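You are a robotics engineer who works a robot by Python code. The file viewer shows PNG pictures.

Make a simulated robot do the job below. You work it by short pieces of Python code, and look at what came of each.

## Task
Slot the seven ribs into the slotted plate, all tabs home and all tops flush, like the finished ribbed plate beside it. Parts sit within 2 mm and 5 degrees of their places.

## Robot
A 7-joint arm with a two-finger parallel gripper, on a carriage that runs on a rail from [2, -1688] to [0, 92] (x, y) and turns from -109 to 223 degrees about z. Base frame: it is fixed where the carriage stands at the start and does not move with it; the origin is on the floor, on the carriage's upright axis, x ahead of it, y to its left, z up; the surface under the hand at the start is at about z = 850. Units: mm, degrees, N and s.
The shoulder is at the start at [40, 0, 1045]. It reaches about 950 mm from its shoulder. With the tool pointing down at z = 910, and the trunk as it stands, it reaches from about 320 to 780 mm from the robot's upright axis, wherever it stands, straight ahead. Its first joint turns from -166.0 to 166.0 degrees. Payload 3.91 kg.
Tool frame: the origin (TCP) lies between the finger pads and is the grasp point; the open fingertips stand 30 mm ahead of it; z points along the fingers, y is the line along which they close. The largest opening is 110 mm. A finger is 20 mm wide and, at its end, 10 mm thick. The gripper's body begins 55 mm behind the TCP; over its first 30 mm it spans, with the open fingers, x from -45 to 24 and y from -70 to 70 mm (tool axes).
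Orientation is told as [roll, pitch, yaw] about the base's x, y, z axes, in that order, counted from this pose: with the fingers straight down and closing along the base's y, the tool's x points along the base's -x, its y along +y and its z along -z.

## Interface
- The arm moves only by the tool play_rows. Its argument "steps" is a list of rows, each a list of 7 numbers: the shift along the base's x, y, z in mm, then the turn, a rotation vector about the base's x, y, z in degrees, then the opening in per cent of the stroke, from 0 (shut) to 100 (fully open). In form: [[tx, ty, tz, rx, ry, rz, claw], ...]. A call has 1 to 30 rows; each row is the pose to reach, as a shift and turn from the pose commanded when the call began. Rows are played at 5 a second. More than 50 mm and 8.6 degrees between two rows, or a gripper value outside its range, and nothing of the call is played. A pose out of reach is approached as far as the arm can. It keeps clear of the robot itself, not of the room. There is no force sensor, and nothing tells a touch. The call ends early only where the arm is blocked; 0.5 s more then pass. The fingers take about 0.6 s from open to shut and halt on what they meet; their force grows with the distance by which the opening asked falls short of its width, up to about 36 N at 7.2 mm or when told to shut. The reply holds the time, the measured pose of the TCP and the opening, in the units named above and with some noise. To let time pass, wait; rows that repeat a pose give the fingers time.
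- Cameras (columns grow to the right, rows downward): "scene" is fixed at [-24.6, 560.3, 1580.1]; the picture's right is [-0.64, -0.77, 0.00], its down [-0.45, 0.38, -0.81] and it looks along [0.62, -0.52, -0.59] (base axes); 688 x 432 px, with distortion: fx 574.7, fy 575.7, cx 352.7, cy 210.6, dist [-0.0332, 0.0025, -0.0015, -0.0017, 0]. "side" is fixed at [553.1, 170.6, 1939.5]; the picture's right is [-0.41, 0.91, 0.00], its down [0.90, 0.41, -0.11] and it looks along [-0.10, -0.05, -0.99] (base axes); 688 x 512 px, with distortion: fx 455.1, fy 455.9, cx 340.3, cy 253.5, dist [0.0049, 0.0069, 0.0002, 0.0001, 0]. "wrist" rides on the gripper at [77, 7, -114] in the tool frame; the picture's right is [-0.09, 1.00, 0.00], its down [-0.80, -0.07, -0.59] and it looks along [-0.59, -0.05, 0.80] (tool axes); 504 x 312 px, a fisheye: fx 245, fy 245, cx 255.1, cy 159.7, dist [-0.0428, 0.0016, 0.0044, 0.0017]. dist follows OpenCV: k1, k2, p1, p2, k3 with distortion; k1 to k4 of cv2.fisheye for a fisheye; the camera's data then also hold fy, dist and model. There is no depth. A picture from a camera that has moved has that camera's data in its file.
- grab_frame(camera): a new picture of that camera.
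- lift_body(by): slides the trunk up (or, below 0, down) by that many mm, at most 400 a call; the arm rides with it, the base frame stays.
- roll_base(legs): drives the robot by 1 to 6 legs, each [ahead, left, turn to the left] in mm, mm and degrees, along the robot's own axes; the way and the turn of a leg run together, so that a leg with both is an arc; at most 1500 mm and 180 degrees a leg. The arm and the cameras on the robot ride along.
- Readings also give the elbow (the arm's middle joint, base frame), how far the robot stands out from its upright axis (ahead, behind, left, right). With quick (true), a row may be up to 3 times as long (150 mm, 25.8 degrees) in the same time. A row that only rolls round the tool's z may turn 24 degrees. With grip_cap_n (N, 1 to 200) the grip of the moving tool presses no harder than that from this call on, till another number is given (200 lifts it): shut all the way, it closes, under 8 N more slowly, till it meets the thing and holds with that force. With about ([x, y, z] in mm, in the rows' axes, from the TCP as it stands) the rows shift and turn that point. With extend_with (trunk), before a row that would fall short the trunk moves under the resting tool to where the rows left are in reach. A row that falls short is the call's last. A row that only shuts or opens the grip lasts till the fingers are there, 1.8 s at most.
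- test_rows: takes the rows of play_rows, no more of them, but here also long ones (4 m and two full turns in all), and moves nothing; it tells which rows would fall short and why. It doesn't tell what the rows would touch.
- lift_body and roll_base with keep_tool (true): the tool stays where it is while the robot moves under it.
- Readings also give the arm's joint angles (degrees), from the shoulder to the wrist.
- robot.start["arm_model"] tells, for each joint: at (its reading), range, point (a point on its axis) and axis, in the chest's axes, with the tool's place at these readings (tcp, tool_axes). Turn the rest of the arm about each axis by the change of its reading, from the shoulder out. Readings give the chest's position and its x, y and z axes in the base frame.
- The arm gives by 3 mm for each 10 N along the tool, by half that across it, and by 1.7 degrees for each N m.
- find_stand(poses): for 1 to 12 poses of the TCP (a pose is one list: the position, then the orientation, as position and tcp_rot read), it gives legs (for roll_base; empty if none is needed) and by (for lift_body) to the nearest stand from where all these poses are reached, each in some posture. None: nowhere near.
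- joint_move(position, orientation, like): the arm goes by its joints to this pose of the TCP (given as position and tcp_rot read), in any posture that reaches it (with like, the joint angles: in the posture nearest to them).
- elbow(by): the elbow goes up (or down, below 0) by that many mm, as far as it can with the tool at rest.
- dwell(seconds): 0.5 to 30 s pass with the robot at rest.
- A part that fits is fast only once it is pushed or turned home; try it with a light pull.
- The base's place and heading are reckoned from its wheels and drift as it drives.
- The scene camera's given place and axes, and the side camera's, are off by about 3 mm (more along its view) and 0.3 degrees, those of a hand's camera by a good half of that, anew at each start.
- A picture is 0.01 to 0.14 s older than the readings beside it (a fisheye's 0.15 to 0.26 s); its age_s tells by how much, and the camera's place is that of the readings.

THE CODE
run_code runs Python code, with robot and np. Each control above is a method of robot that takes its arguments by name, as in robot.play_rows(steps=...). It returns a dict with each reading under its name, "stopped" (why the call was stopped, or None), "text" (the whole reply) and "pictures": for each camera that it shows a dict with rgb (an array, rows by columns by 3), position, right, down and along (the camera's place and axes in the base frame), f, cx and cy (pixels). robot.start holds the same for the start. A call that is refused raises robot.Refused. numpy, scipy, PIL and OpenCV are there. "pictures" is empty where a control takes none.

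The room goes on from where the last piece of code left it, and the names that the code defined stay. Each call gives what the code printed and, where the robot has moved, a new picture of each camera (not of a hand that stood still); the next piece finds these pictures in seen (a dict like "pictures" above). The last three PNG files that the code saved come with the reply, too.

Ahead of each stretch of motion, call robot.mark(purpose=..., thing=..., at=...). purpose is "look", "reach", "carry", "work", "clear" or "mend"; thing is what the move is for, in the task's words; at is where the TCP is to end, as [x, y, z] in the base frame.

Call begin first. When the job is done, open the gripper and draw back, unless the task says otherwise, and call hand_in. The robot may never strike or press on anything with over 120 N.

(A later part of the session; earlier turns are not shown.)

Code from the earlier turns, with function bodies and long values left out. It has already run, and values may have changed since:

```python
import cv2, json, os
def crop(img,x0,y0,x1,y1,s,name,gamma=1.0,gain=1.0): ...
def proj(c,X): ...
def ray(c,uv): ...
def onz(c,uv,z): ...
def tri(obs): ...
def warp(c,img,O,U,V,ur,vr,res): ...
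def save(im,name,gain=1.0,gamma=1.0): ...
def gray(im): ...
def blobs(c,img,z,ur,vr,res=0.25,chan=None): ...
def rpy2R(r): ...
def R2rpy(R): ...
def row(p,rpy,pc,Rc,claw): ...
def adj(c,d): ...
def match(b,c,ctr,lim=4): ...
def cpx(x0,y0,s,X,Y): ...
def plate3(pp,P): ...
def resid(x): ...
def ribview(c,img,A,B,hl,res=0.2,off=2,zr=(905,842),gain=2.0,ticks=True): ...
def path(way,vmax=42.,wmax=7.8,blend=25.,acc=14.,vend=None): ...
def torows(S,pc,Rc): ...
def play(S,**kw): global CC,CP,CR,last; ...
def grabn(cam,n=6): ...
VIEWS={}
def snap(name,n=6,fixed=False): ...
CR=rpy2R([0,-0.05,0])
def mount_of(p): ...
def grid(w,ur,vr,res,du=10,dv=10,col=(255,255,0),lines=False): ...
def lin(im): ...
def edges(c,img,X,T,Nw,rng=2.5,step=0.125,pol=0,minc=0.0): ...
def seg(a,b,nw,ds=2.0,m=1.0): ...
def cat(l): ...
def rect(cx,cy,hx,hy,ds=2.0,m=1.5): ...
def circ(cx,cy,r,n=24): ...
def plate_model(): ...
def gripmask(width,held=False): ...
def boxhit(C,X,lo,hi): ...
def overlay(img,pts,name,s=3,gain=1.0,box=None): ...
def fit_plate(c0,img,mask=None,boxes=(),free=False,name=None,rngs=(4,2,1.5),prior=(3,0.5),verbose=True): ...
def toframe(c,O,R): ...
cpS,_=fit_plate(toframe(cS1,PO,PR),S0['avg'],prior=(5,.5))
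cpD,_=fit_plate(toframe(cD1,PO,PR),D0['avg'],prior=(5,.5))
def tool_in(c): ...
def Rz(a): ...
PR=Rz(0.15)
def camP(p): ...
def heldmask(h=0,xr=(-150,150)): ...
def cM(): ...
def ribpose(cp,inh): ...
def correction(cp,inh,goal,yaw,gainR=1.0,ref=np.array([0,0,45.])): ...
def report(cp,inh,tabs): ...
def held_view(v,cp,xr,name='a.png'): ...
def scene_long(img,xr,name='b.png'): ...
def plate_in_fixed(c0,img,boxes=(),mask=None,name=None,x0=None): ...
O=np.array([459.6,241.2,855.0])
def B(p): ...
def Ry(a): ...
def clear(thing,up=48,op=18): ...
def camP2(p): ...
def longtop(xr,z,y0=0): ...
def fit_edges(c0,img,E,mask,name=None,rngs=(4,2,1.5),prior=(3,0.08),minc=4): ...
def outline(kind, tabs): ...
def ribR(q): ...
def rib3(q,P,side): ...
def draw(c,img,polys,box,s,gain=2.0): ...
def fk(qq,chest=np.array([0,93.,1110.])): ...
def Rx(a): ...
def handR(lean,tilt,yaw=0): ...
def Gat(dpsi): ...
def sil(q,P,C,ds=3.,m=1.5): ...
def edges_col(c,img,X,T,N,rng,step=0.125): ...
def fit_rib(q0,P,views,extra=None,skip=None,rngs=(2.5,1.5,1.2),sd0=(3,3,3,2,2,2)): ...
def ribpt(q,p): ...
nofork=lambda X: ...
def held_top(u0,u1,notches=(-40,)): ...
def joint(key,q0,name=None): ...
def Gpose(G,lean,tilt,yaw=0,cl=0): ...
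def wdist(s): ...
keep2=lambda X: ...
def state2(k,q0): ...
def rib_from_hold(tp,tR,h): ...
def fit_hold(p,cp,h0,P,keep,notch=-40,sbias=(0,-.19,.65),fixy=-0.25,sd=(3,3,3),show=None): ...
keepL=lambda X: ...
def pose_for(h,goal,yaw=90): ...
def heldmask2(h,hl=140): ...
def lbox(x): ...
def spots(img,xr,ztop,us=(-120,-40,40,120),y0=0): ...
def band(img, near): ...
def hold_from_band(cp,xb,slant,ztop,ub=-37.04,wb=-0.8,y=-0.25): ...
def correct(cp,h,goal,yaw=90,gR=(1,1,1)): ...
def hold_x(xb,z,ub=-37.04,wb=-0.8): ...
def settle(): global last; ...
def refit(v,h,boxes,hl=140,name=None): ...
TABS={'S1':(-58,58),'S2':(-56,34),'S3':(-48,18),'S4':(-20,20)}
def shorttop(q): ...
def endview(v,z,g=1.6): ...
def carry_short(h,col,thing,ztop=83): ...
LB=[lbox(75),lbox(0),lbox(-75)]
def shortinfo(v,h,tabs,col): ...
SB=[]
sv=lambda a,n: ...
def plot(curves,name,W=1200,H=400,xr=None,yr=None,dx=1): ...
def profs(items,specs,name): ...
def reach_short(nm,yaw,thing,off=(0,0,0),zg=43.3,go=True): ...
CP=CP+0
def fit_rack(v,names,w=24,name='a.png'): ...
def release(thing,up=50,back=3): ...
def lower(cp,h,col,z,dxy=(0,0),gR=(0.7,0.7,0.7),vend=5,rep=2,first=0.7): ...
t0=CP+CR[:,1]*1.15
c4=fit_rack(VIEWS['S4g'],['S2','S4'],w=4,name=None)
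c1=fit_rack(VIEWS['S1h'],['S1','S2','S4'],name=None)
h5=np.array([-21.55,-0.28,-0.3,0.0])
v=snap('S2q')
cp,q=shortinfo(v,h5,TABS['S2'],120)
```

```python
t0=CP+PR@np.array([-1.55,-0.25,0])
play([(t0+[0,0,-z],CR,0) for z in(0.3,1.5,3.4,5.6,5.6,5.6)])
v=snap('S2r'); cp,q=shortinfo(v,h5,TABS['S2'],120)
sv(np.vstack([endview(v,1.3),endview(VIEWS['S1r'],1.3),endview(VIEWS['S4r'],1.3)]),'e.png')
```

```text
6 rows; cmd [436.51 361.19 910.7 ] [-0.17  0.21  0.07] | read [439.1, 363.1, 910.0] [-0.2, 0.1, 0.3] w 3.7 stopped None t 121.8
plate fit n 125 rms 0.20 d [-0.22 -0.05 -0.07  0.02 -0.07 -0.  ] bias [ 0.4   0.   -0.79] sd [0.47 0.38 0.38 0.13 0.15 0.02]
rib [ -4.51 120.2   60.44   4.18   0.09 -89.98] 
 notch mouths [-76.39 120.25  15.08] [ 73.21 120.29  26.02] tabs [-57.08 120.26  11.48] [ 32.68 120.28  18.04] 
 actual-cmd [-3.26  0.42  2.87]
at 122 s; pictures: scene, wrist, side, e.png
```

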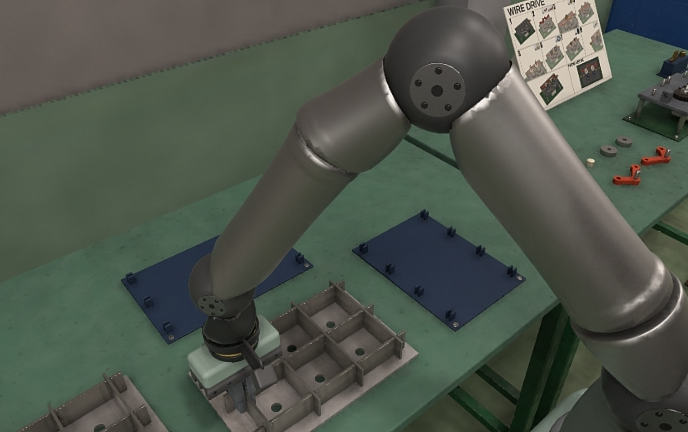

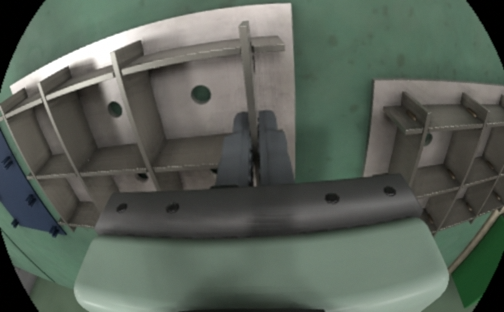

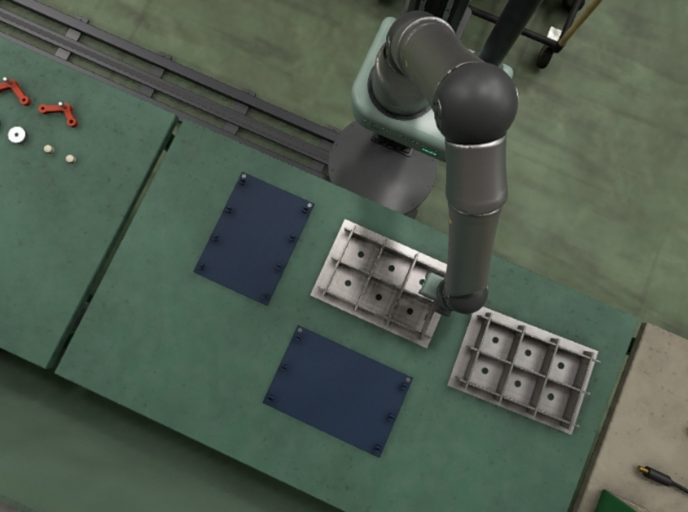

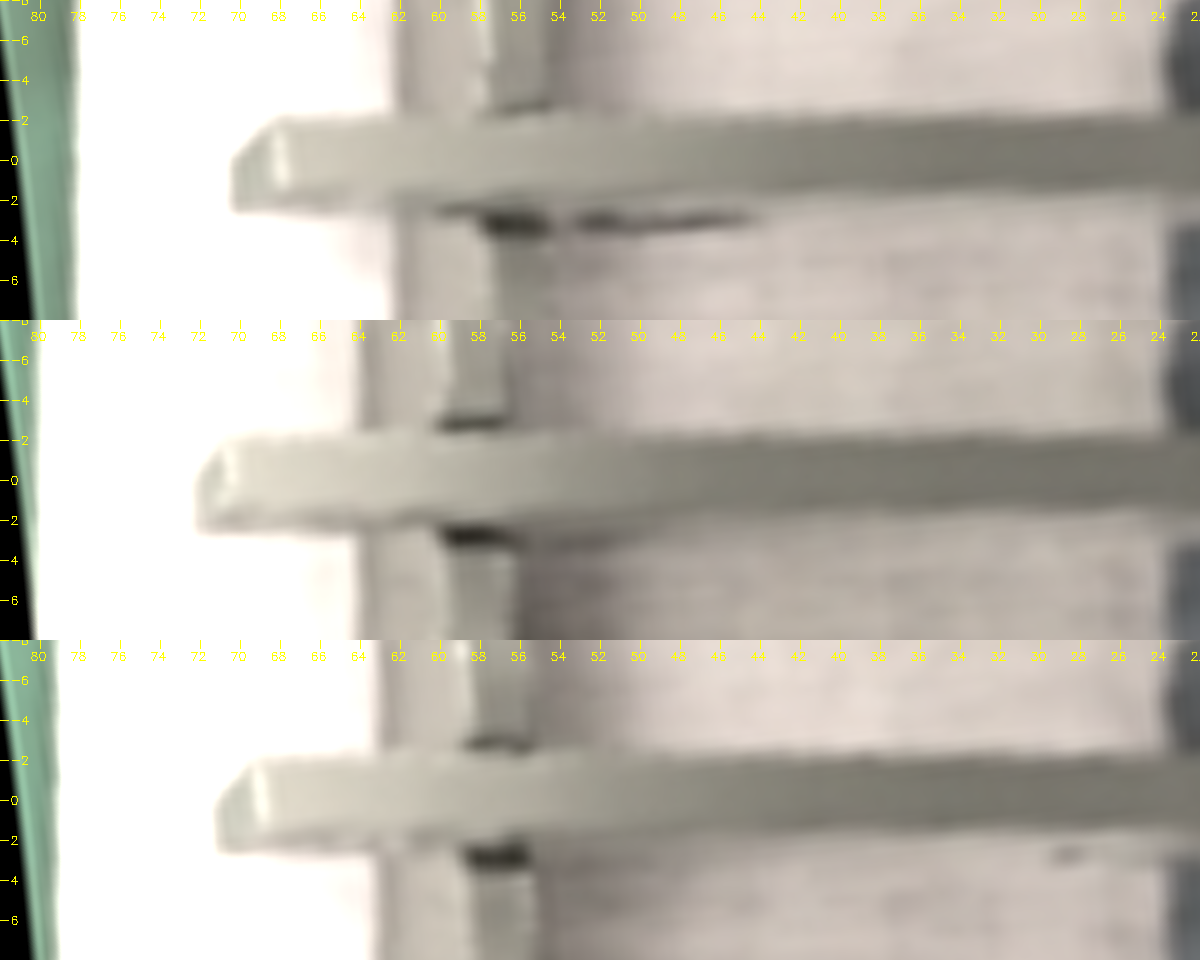

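```python
cq2,_=shortinfo(VIEWS['S2q'],h5,TABS['S2'],120)
def refit2(v,cprev,vprev,h,tabs,name=None,dz=0):
    c=dict(cprev); c['C']=cprev['C']+(v['CP']-vprev['CP'])@PR+[0,0,dz]
    m=gripmask(4)|heldmask2(h,90)
    c,_=fit_plate(c,v['avg'],m,boxes=LB+SB,rngs=(3,2,1.5),verbose=False)
    c,_=fit_plate(c,v['avg'],m,boxes=LB+SB,rngs=(1.5,1.5),name=name)
    q=rib_from_hold(*tool_in(c),h)
    print('rib',q,'\n notch mouths',*[ribpt(q,[0,u,-40]) for u in(-75,75)],'tabs',*[ribpt(q,[0,u,-45]) for u in tabs],'\n actual-cmd',tool_in(c)[0]-(v['CP']-O)@PR); return c,q
cp,q=refit2(VIEWS['S2r'],cq2,VIEWS['S2q'],h5,TABS['S2'],name='a.png')
```

```text
plate fit n 133 rms 0.16 d [-0.05 -0.   -0.02  0.   -0.02 -0.  ] bias [ 0.19  0.   -0.03] sd [0.37 0.36 0.32 0.12 0.12 0.02]
rib [  1.38 120.4   62.85   0.34  -0.13 -89.95] 
 notch mouths [-73.38 120.25  22.4 ] [ 76.61 120.37  23.29] tabs [-54.35 120.25  17.51] [ 35.64 120.33  18.05] 
 actual-cmd [2.55 0.61 6.72]
plate fit n 129 rms 0.18 d [-0.1  -0.03 -0.03  0.01 -0.04  0.  ] bias [ 0.22  0.   -0.06] sd [0.45 0.33 0.34 0.11 0.15 0.02]
rib [ -0.56 120.02  57.04   0.7   -0.04 -89.89] 
 notch mouths [-75.07 119.85  16.13] [ 74.92 120.14  17.96] tabs [-56.01 119.89  11.36] [ 33.99 120.06  12.46] 
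 actual-cmd [0.62 0.21 0.78]
at 122 s; pictures: a.png
```

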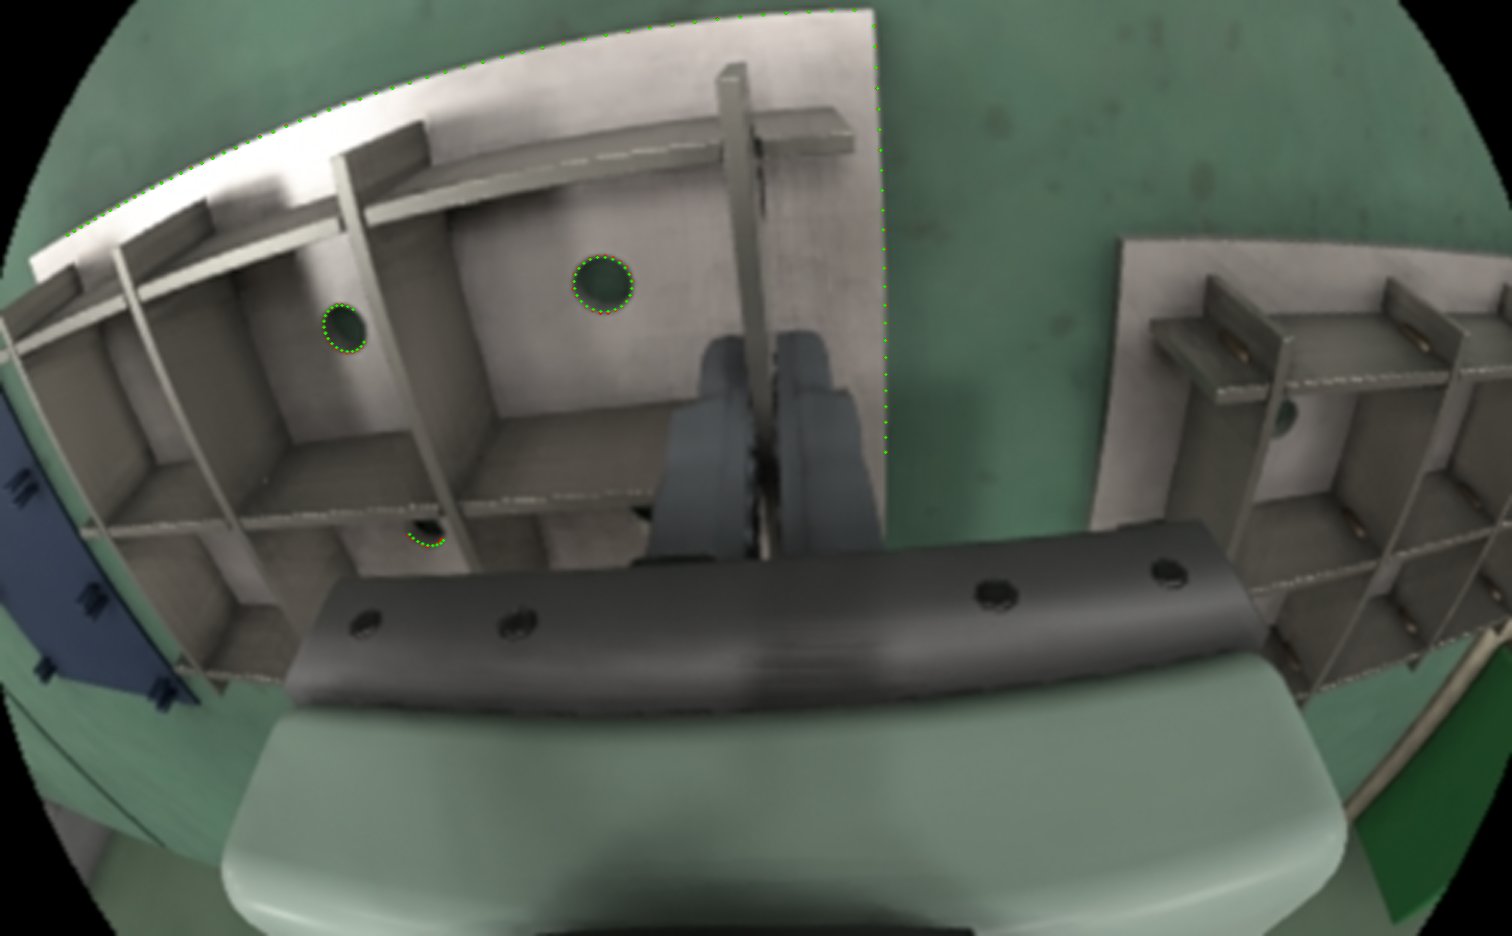

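```python
t0=CP.copy(); cr2=cp
play([(t0+[0,0,-z],CR,0) for z in(2.5,6,9.5,12,14.2,14.2,14.2)])
v=snap('S2s'); 
SB0=list(SB); SB.append(([-5,-20,-1],[60,20,3]))   # leave the half-hidden far hole out of the fit
cp,q=refit2(v,cr2,VIEWS['S2r'],h5,TABS['S2'],name='a.png')
sv(np.vstack([endview(v,1.3),endview(VIEWS['S1s'],1.3),endview(VIEWS['S4s'],1.3)]),'e.png')
```

```text
7 rows; cmd [436.51 361.19 896.5 ] [-0.17  0.21  0.07] | read [438.1, 363.0, 897.3] [-0.1, 0.1, 0.2] w 3.7 stopped None t 123.3
plate fit n 112 rms 0.12 d [ 0.22 -0.01  0.08  0.    0.08  0.  ] bias [ 0.28  0.   -0.23] sd [0.93 0.29 0.37 0.11 0.33 0.02]
rib [ -0.38 119.92  43.77   0.48   0.04 -89.96] 
 notch mouths [-75.04 119.9    3.14] [ 74.95 119.99   4.4 ] tabs [-56.   119.91  -1.7 ] [ 34.   119.97  -0.95] 
 actual-cmd [0.79 0.13 1.79]
at 123 s; pictures: scene, wrist, side, a.png, e.png
```

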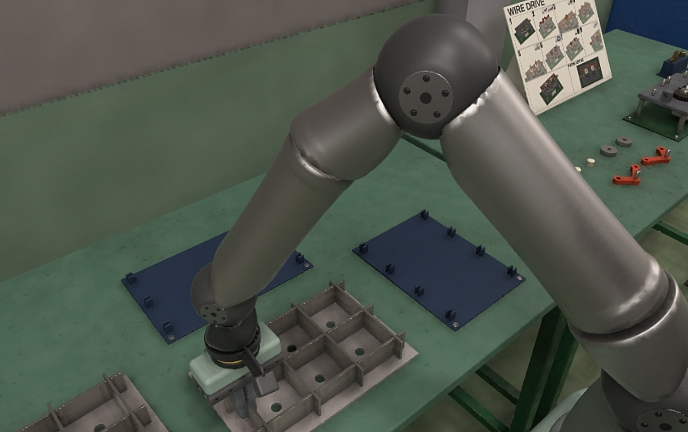

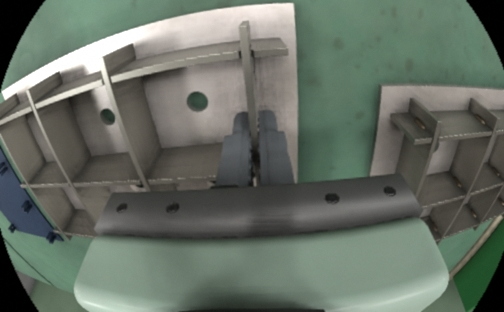

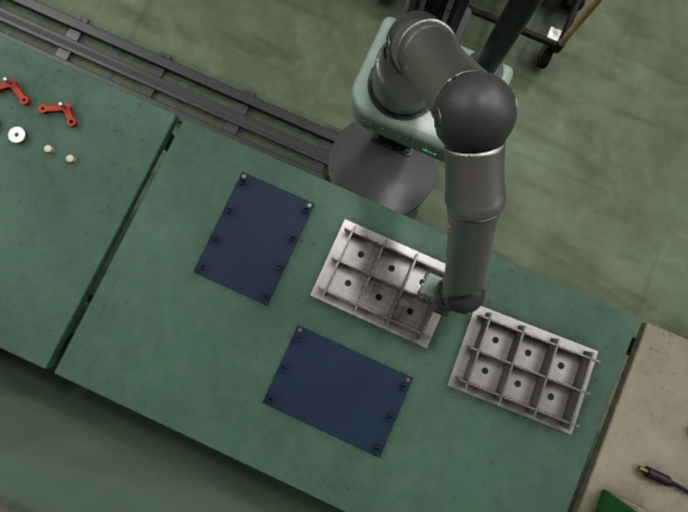

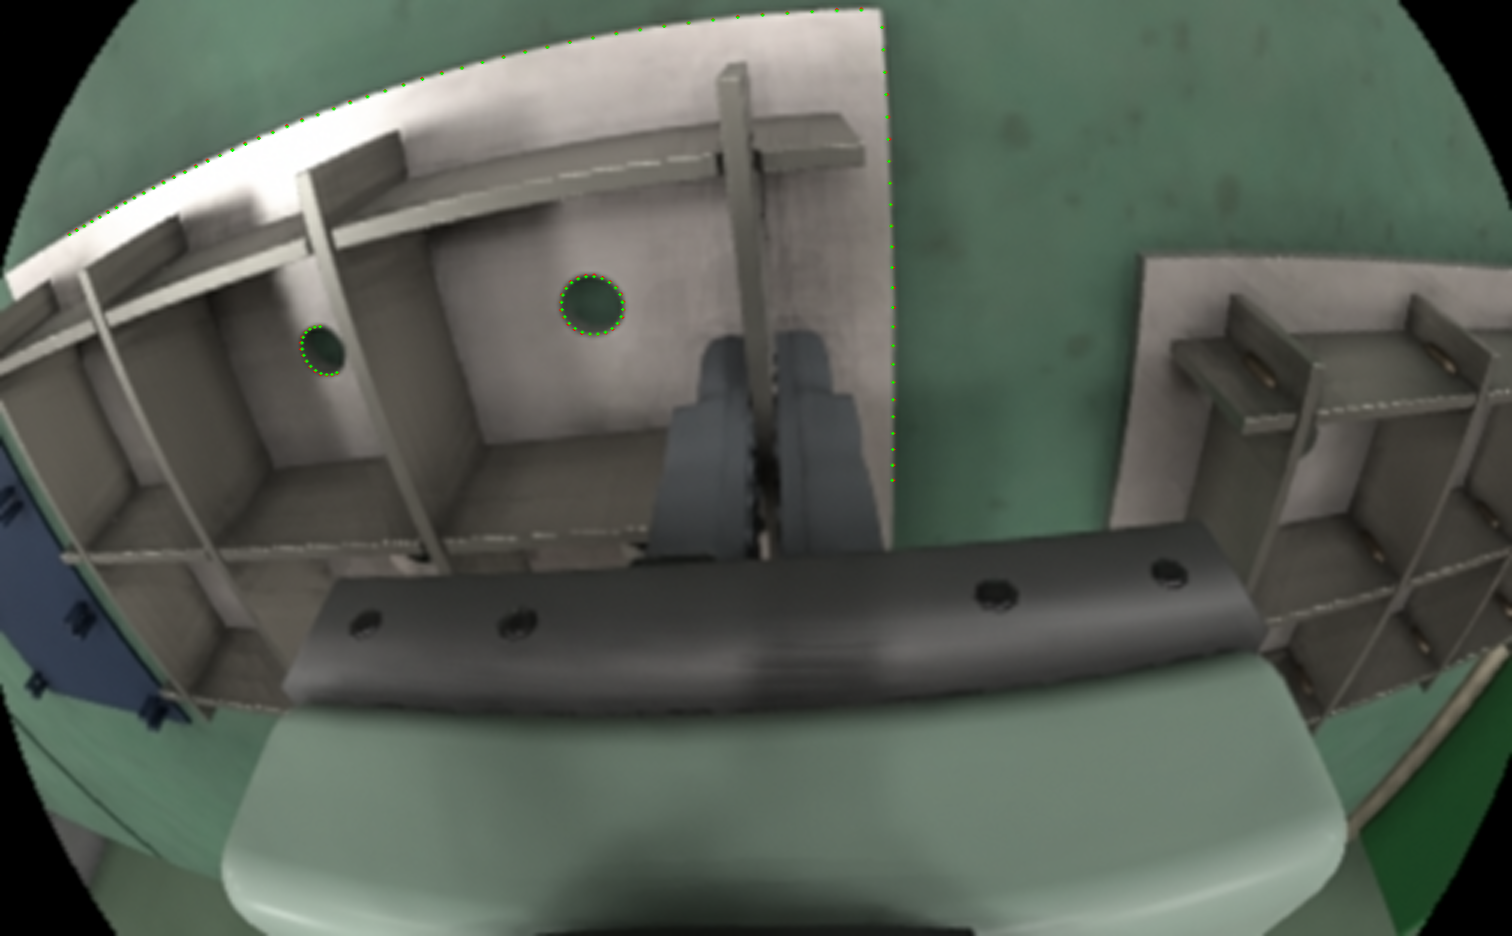

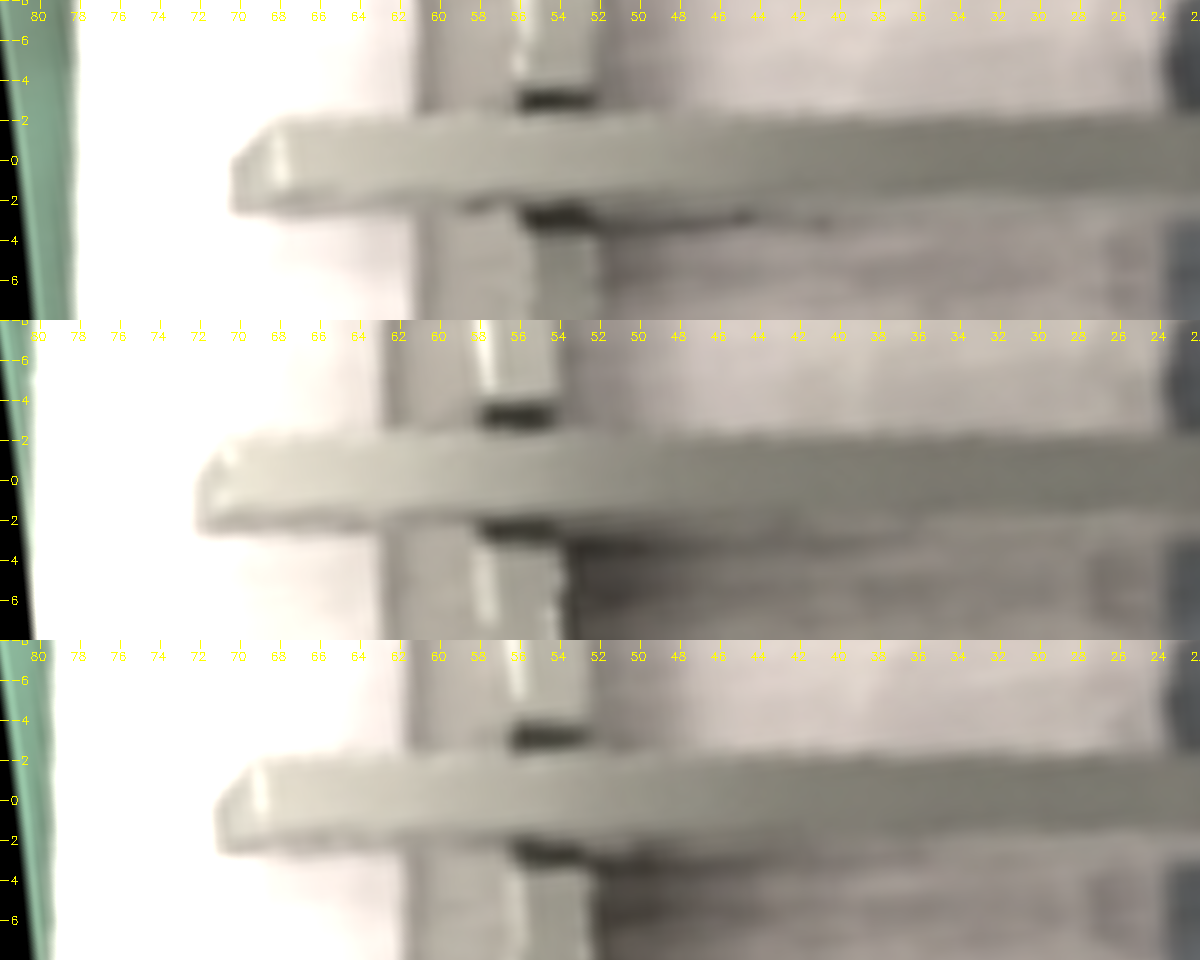

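```python
t0=CP.copy(); cs2=cp
play([(t0+[0,0,-z],CR,0) for z in(1.7,3.3,3.3,3.3)])
v=snap('S2t'); cp,q=refit2(v,cs2,VIEWS['S2s'],h5,TABS['S2'])
```

```text
4 rows; cmd [436.51 361.19 893.2 ] [-0.17  0.21  0.07] | read [438.0, 361.4, 893.5] [-0.1, 0.0, 0.3] w 3.7 stopped None t 124.4
plate fit n 109 rms 0.12 d [-0.27  0.01 -0.08  0.   -0.1  -0.  ] bias [ 0.39  0.   -0.41] sd [0.98 0.27 0.38 0.1  0.35 0.02]
rib [ -0.65 120.15  40.94   0.76  -0.05 -89.91] 
 notch mouths [-75.12 120.    -0.05] [ 74.87 120.24   1.93] tabs [-56.05 120.03  -4.8 ] [ 33.94 120.17  -3.61] 
 actual-cmd [0.52 0.35 2.15]
at 124 s; pictures: scene, wrist, side
```

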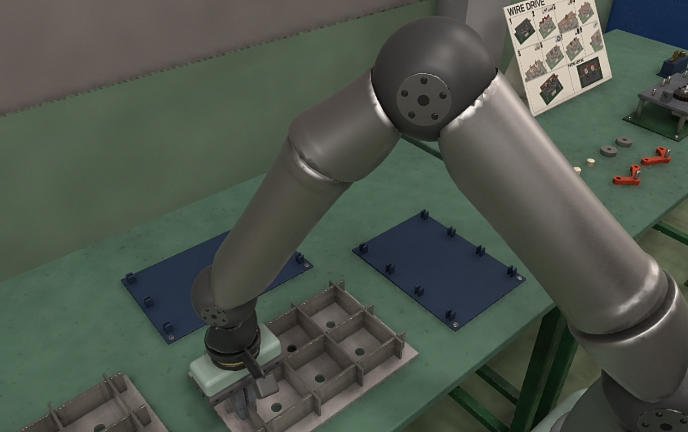

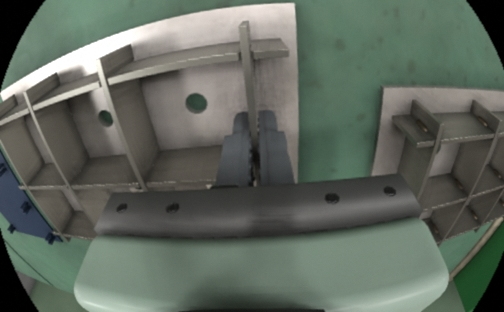

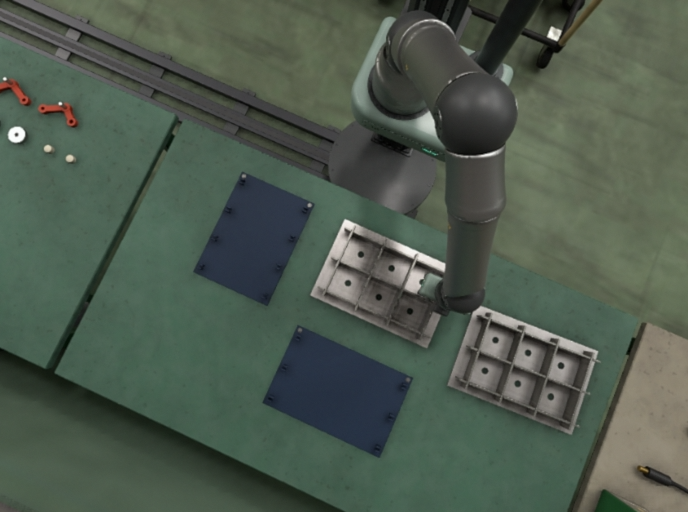

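```python
t0=CP.copy(); ct2=cp
play([(t0+[0,0,-z],CR,0) for z in(1.6,2.9,2.9,2.9)])
v=snap('S2u',fixed=True); cp,q=refit2(v,ct2,VIEWS['S2t'],h5,TABS['S2'],dz=2.3)
sv(np.vstack([endview(v,1.3),endview(VIEWS['S1t'],1.3),endview(VIEWS['S4t'],1.3)]),'e.png')
crop(v['S'],180,320,340,432,7,'c.png',gain=1.7);
```

```text
4 rows; cmd [436.51 361.19 890.3 ] [-0.17  0.21  0.07] | read [438.0, 361.4, 893.4] [-0.1, 0.1, 0.3] w 3.7 stopped None t 125.2
plate fit n 110 rms 0.29 d [-0.44  0.02 -0.13  0.   -0.16 -0.  ] bias [ 0.44  0.   -0.86] sd [1.03 0.39 0.41 0.14 0.36 0.03]
rib [ -1.12 120.45  41.71   1.1   -0.18 -89.97] 
 notch mouths [-75.34 120.28   0.27] [ 74.63 120.38   3.16] tabs [-56.25 120.27  -4.36] [ 33.74 120.33  -2.63] 
 actual-cmd [0.06 0.67 5.69]
at 125 s; pictures: scene, wrist, side, e.png, c.png
```

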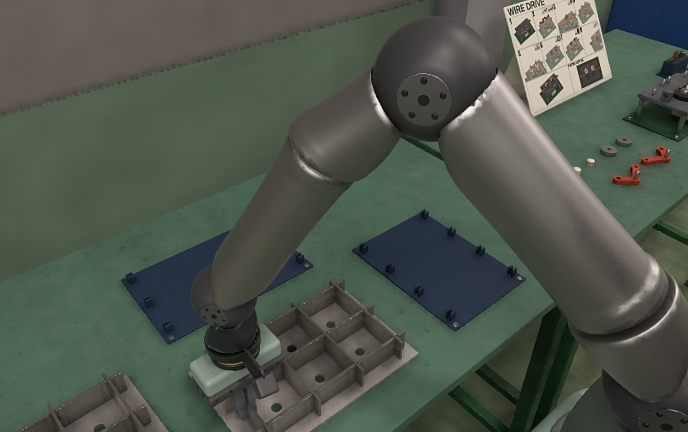

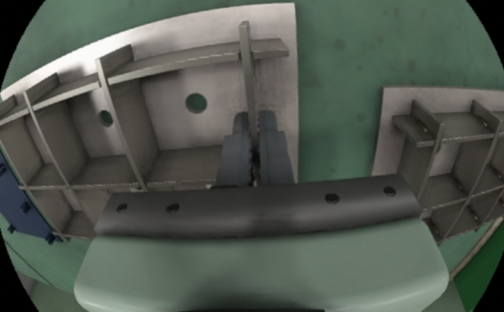

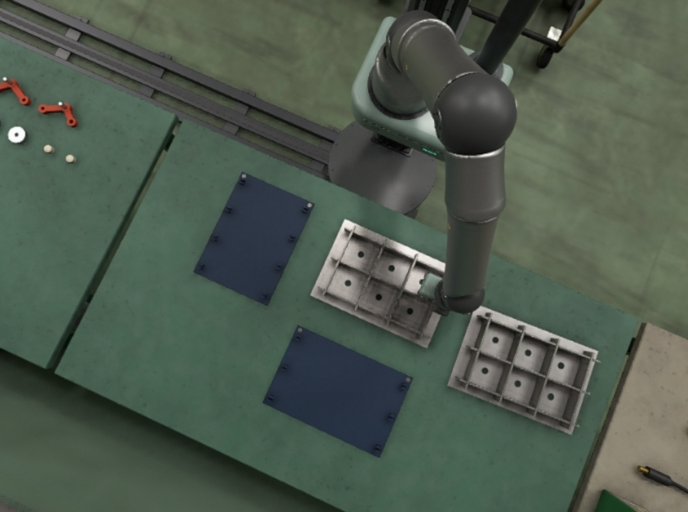

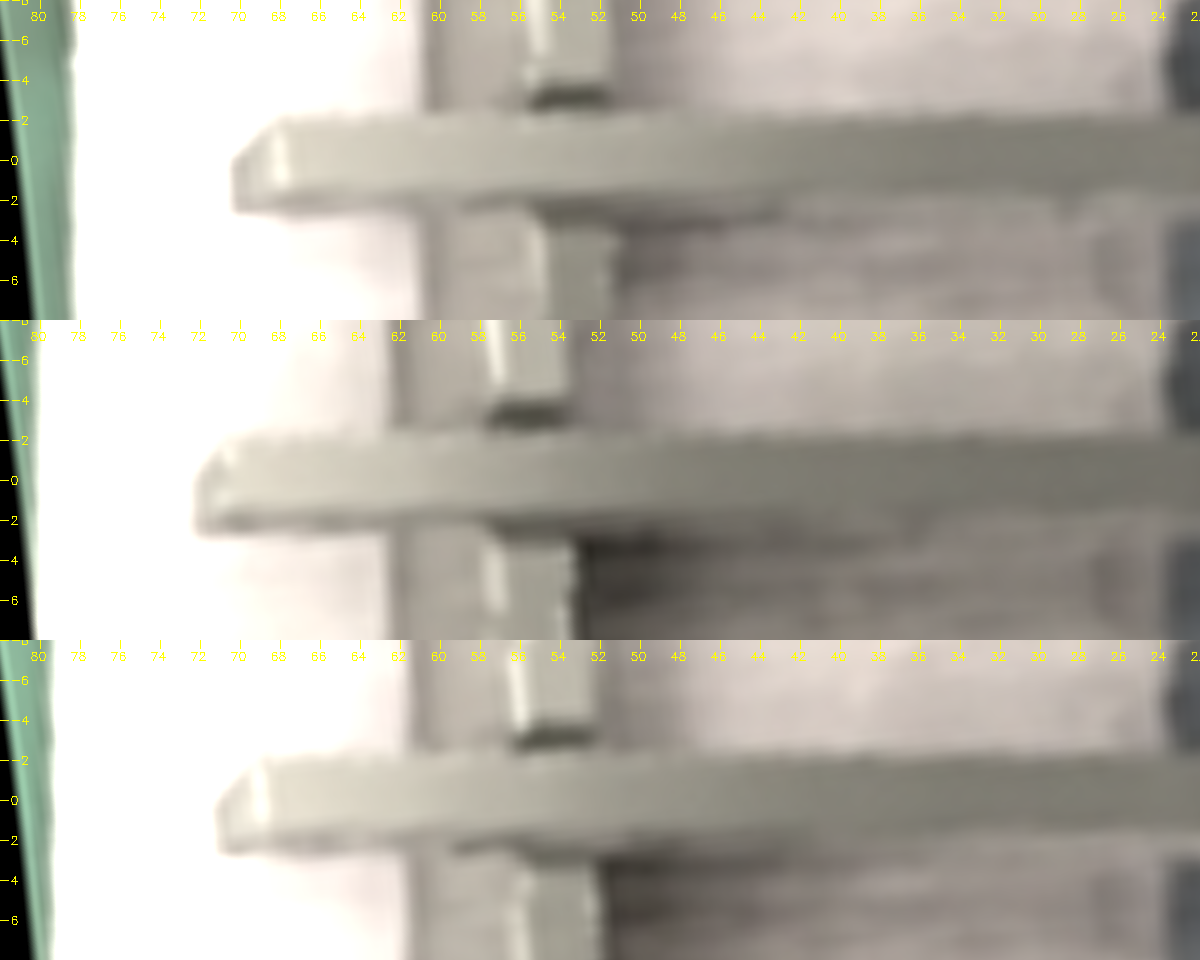

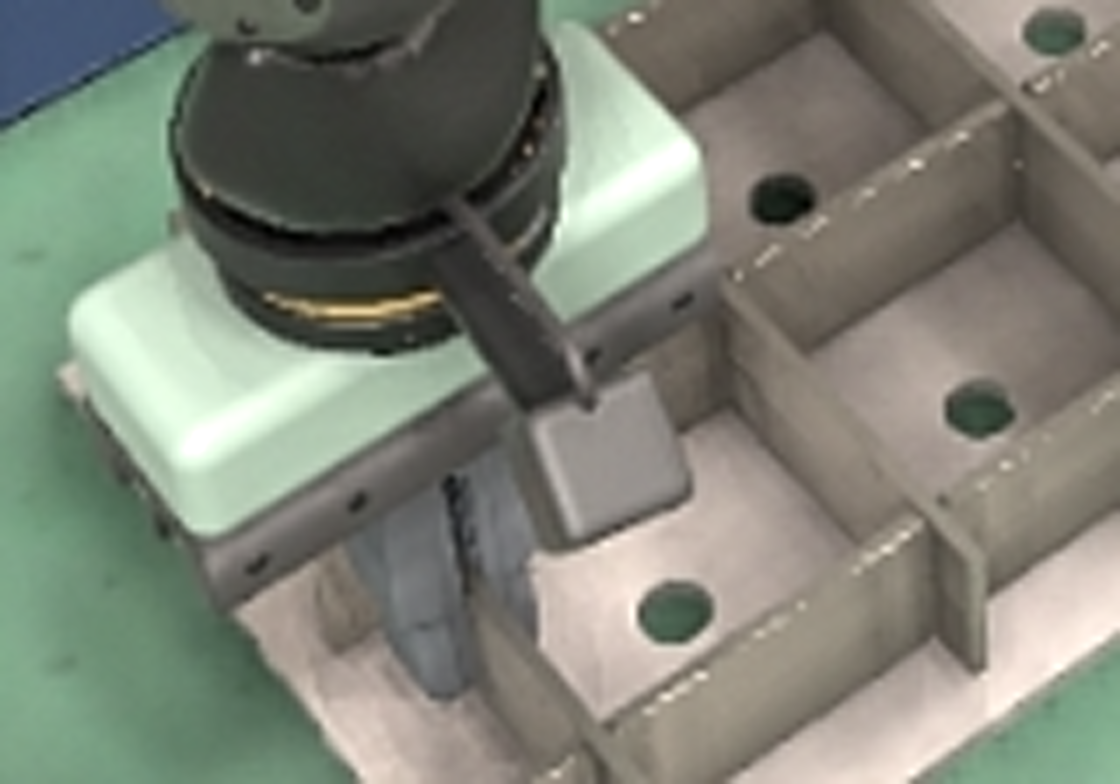

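```python
def refit3(v,h,cinit,boxes,name=None,rprior=0.05):
    c=camP2(v); 
    # start at the read orientation, put so that the tab line is where the last fit had it
    tp0,tR0=tool_in(cinit); tp1,tR1=tool_in(c); ref=np.array([20,0,40.])
    c['C']=c['C']+(tp0+tR0@ref)-(tp1+tR1@ref)
    m=gripmask(4)|heldmask2(h,90)
    c,_=fit_plate(c,v['avg'],m,boxes=boxes,rngs=(4,2,1.5,1.5),prior=(3,rprior),name=name)
    q=rib_from_hold(*tool_in(c),h); print('  rib',q); return c
for nm,h,ci,bx in(('S2t',h5,ct2,LB+SB),('S2u',h5,ct2,LB+SB)):
    c=refit3(VIEWS[nm],h,ci,bx,name='a.png',rprior=0.12)
profs((('S2u',c),),[(-75,(50,105)),(0,(50,85))],'b.png')
```

```text
plate fit n 111 rms 0.13 d [-0.04 -0.03 -0.18 -0.04 -0.04  0.08] bias [ 0.34  0.   -0.3 ] sd [0.35 0.22 0.28 0.08 0.12 0.02]
  rib [ -0.22 120.09  40.42   0.24  -0.04 -89.9 ]
plate fit n 110 rms 0.28 d [-0.16  0.22  0.13 -0.08 -0.04  0.07] bias [ 0.34 -0.   -0.58] sd [0.37 0.26 0.31 0.09 0.13 0.02]
  rib [ -0.27 120.24  40.69   0.17  -0.08 -89.93]
at 125 s; pictures: a.png, b.png
```

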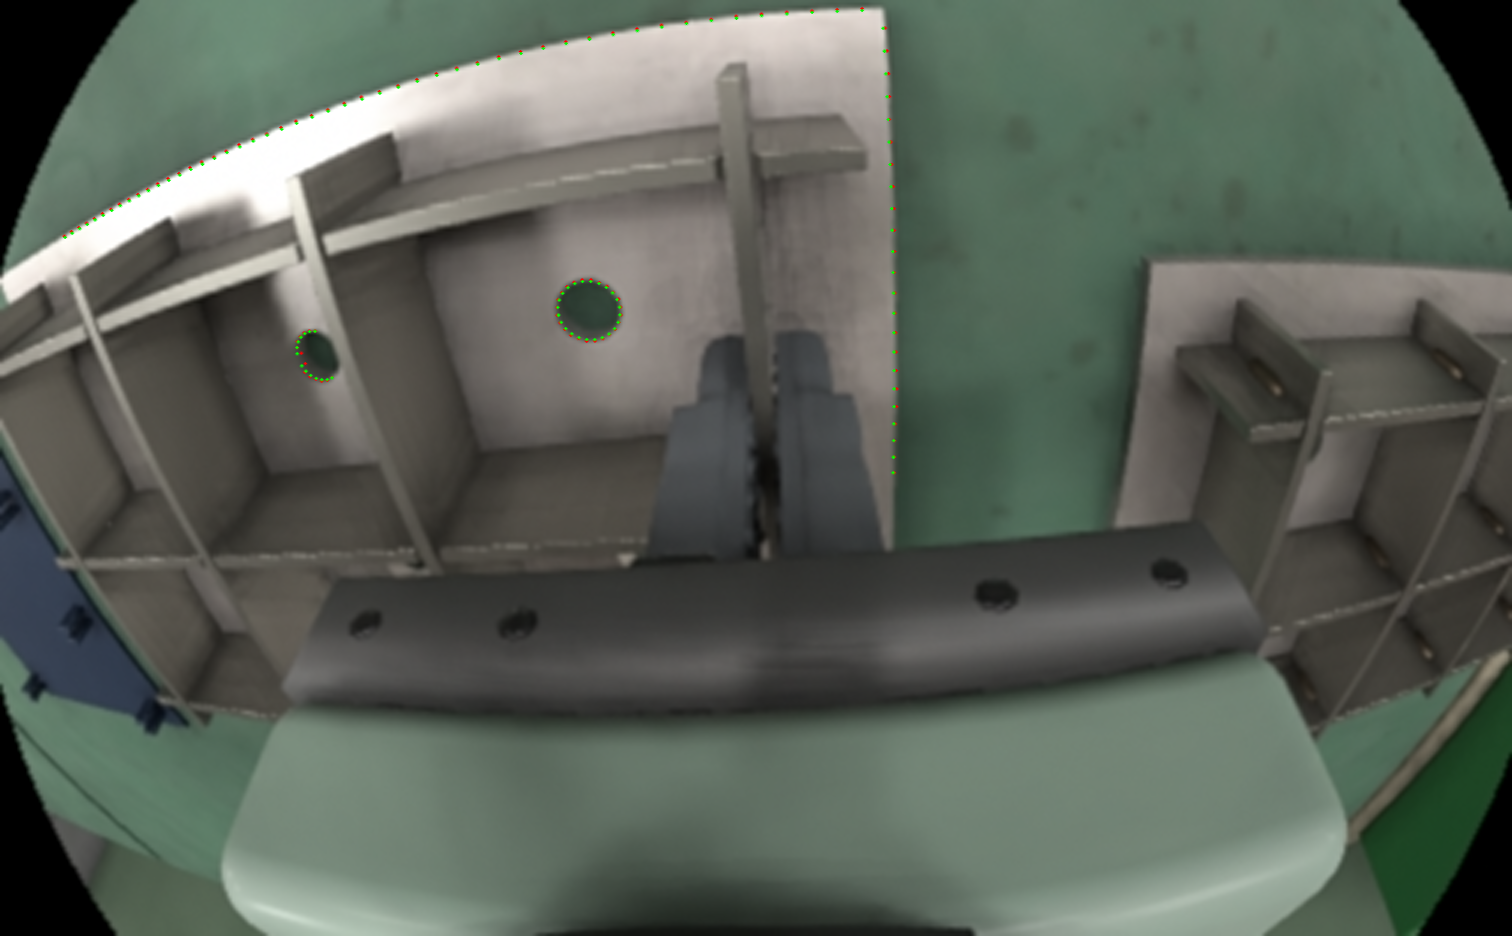

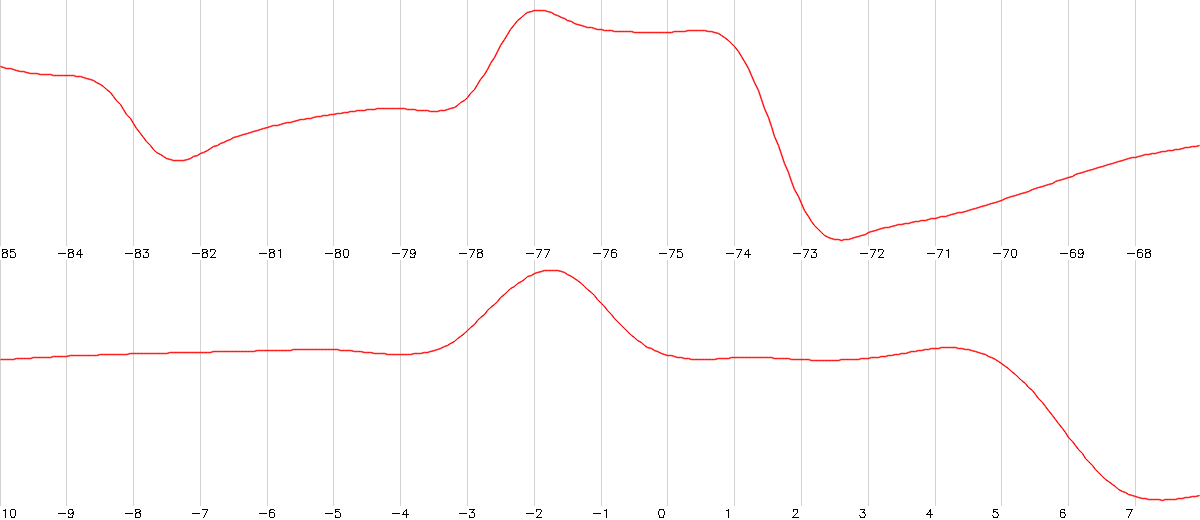

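```python
t0=CP+[0,0,3.5]; top=t0+[0,0,175]
robot.mark(purpose='clear',thing='last short rib',at=[float(a) for a in top])
S=[(t0,CR,18)]+path([(t0,CR,18),(t0+[0,0,45],CR,22),(top,CR,60)],acc=12,vend=12,vmax=40)
print(robot.test_rows(steps=torows(S,CP,CR))['text'])
play(S)
v=snap('end',n=10,fixed=False); v['S']=grabn('scene',10)['avg']; v['D']=grabn('side',6)['avg']
crop(v['S'],180,265,430,432,5,'a.png',gain=1.6)
crop(v['D'],300,205,610,445,4,'b.png',gain=1.1)
print(plate_in_fixed(cpS,v['S'],LB+SB0+[([-92,116,-1],[92,124,42])]),plate_in_fixed(cpD,v['D'],LB+SB0+[([-132,50,-1],[92,190,400])]))
```

```text
every row is in reach
9 rows; cmd [ 436.51  361.19 1068.8 ] [-0.17  0.21  0.07] | read [439.8, 361.2, 1066.8] [-0.4, 0.2, 0.3] w 65.7 stopped None t 127.7
(array([ 0.01,  0.05, -0.01]), np.int64(192)) (array([-0.05, -0.05,  0.02]), np.int64(234))
at 128 s; pictures: scene, wrist, side, a.png, b.png
```

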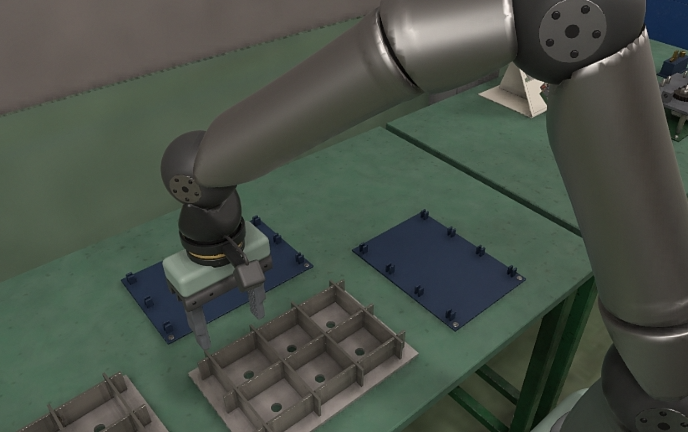

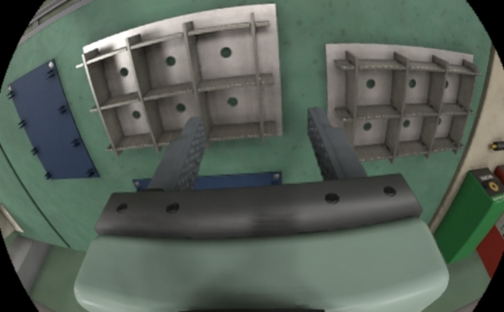

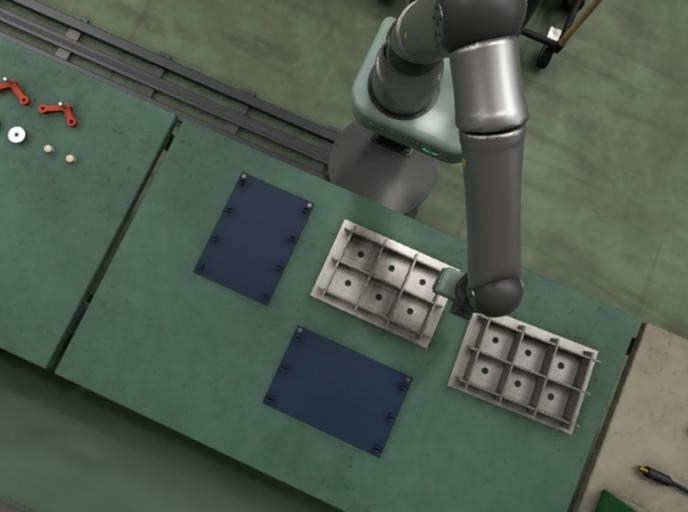

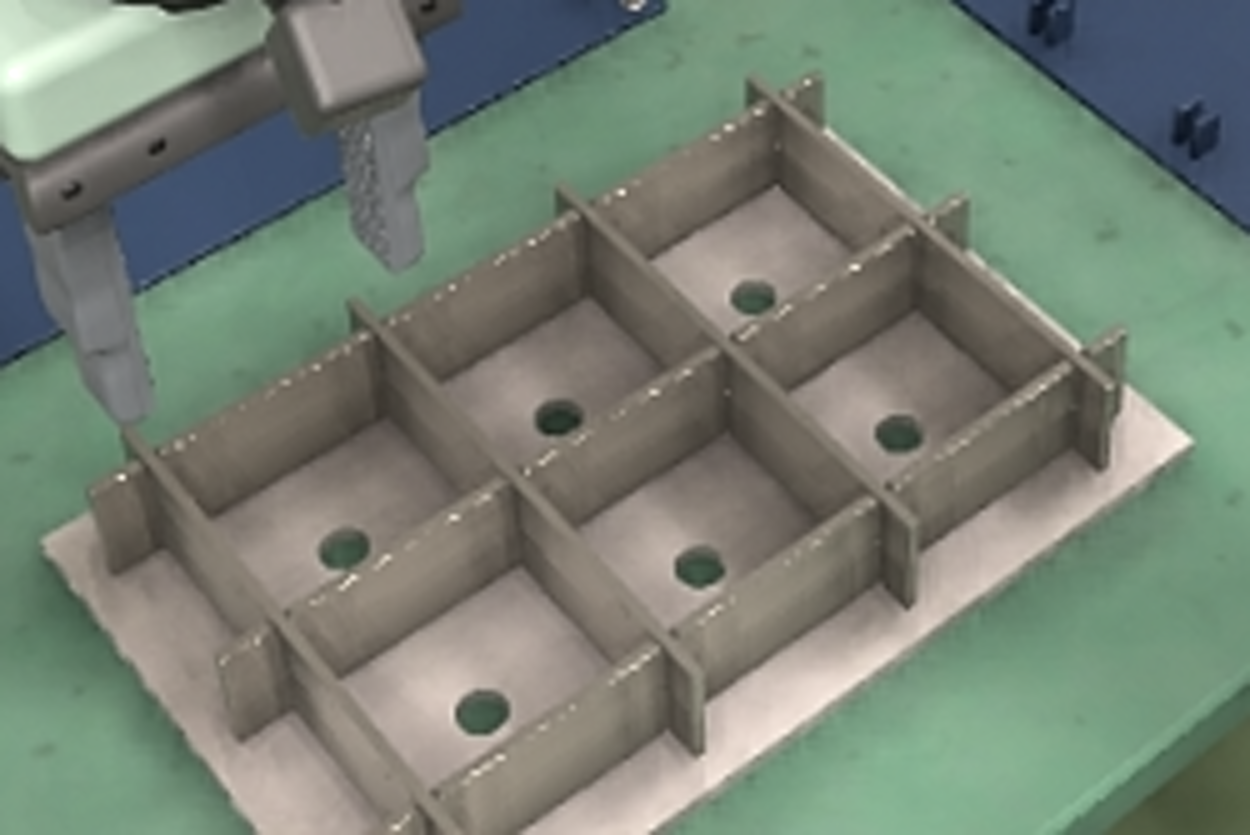

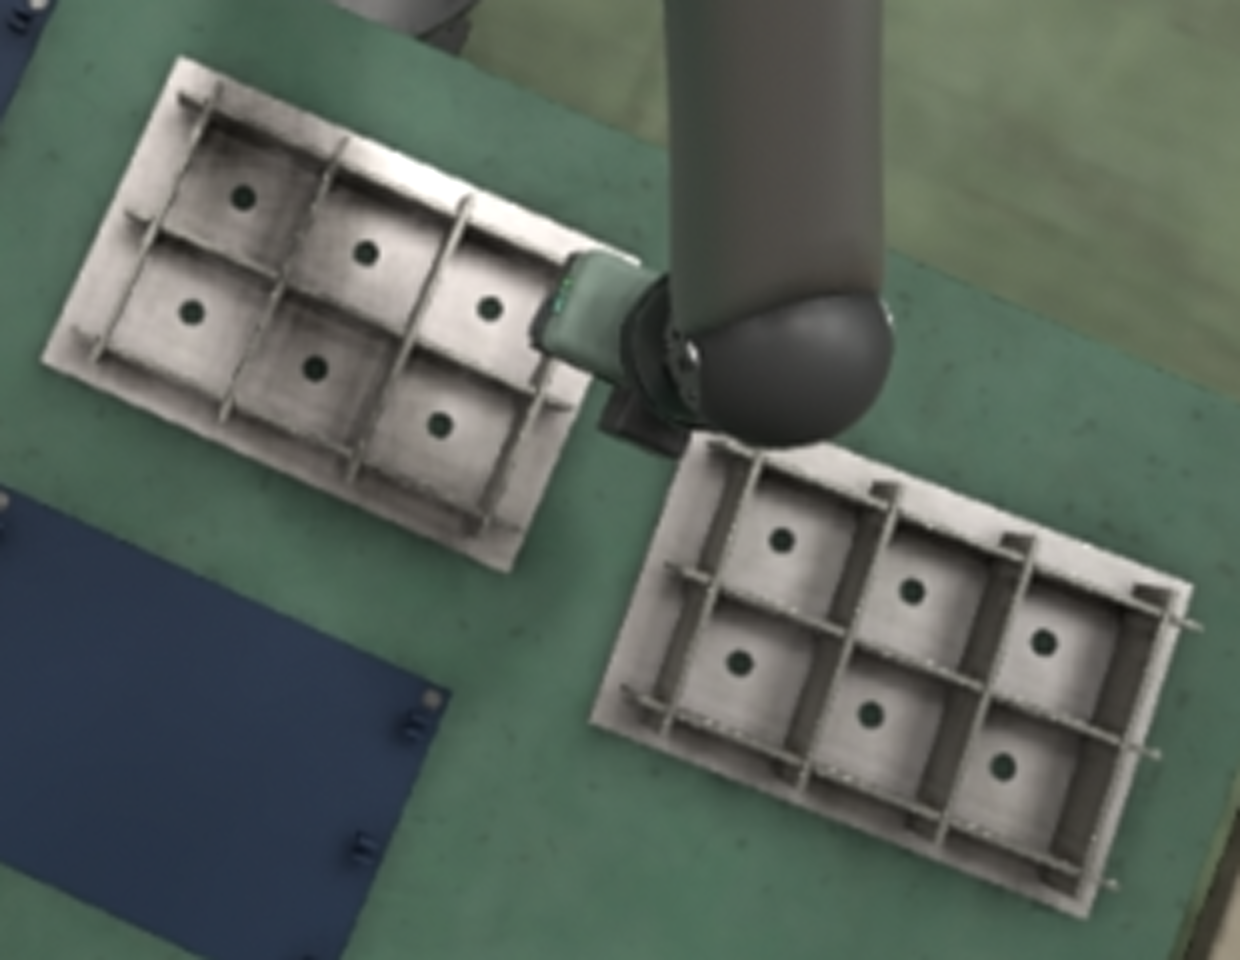

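```python
w=warp(cpS,v['S'],[0,0,40],[0,1,0],[1,0,0],(150,-150),(100,-100),0.25)*1.7
w=grid(w,(150,-150),(100,-100),0.25,20,25)
for y in(-120,-40,40,120):
    for s in(-2,2):
        for x in range(-90,91,10): cv2.circle(w,(int(round((150-y-s)/0.25)),int(round((100-x)/0.25))),1,(255,0,0),-1)
for x in(-75,0,75):
    for s in(-2,2):
        for y in range(-140,141,10): cv2.circle(w,(int(round((150-y)/0.25)),int(round((100-x-s)/0.25))),1,(0,0,255),-1)
sv(w,'a.png')
ims=[]
for xr in((10,65),(-65,-10)):
    cs=[]
    for yy in(-120,-40,40,120):
        p=warp(cpS,v['S'],[0,yy+2,0],[1,0,0],[0,0,1],xr,(28,58),0.1).mean(2).mean(1); cs.append((np.arange(28,58,0.1)[:len(p)],p))
    ims.append(plot(cs,None,H=300))
for yr in((-110,-50),(50,110)):
    cs=[]
    for xx in(-75,0,75):
        p=warp(cpS,v['S'],[xx-2,0,0],[0,1,0],[0,0,1],yr,(28,58),0.1).mean(2).mean(1); cs.append((np.arange(28,58,0.1)[:len(p)],p))
    ims.append(plot(cs,None,H=300))
sv(np.vstack(ims),'b.png')
```

```text
at 128 s; pictures: a.png, b.png
```

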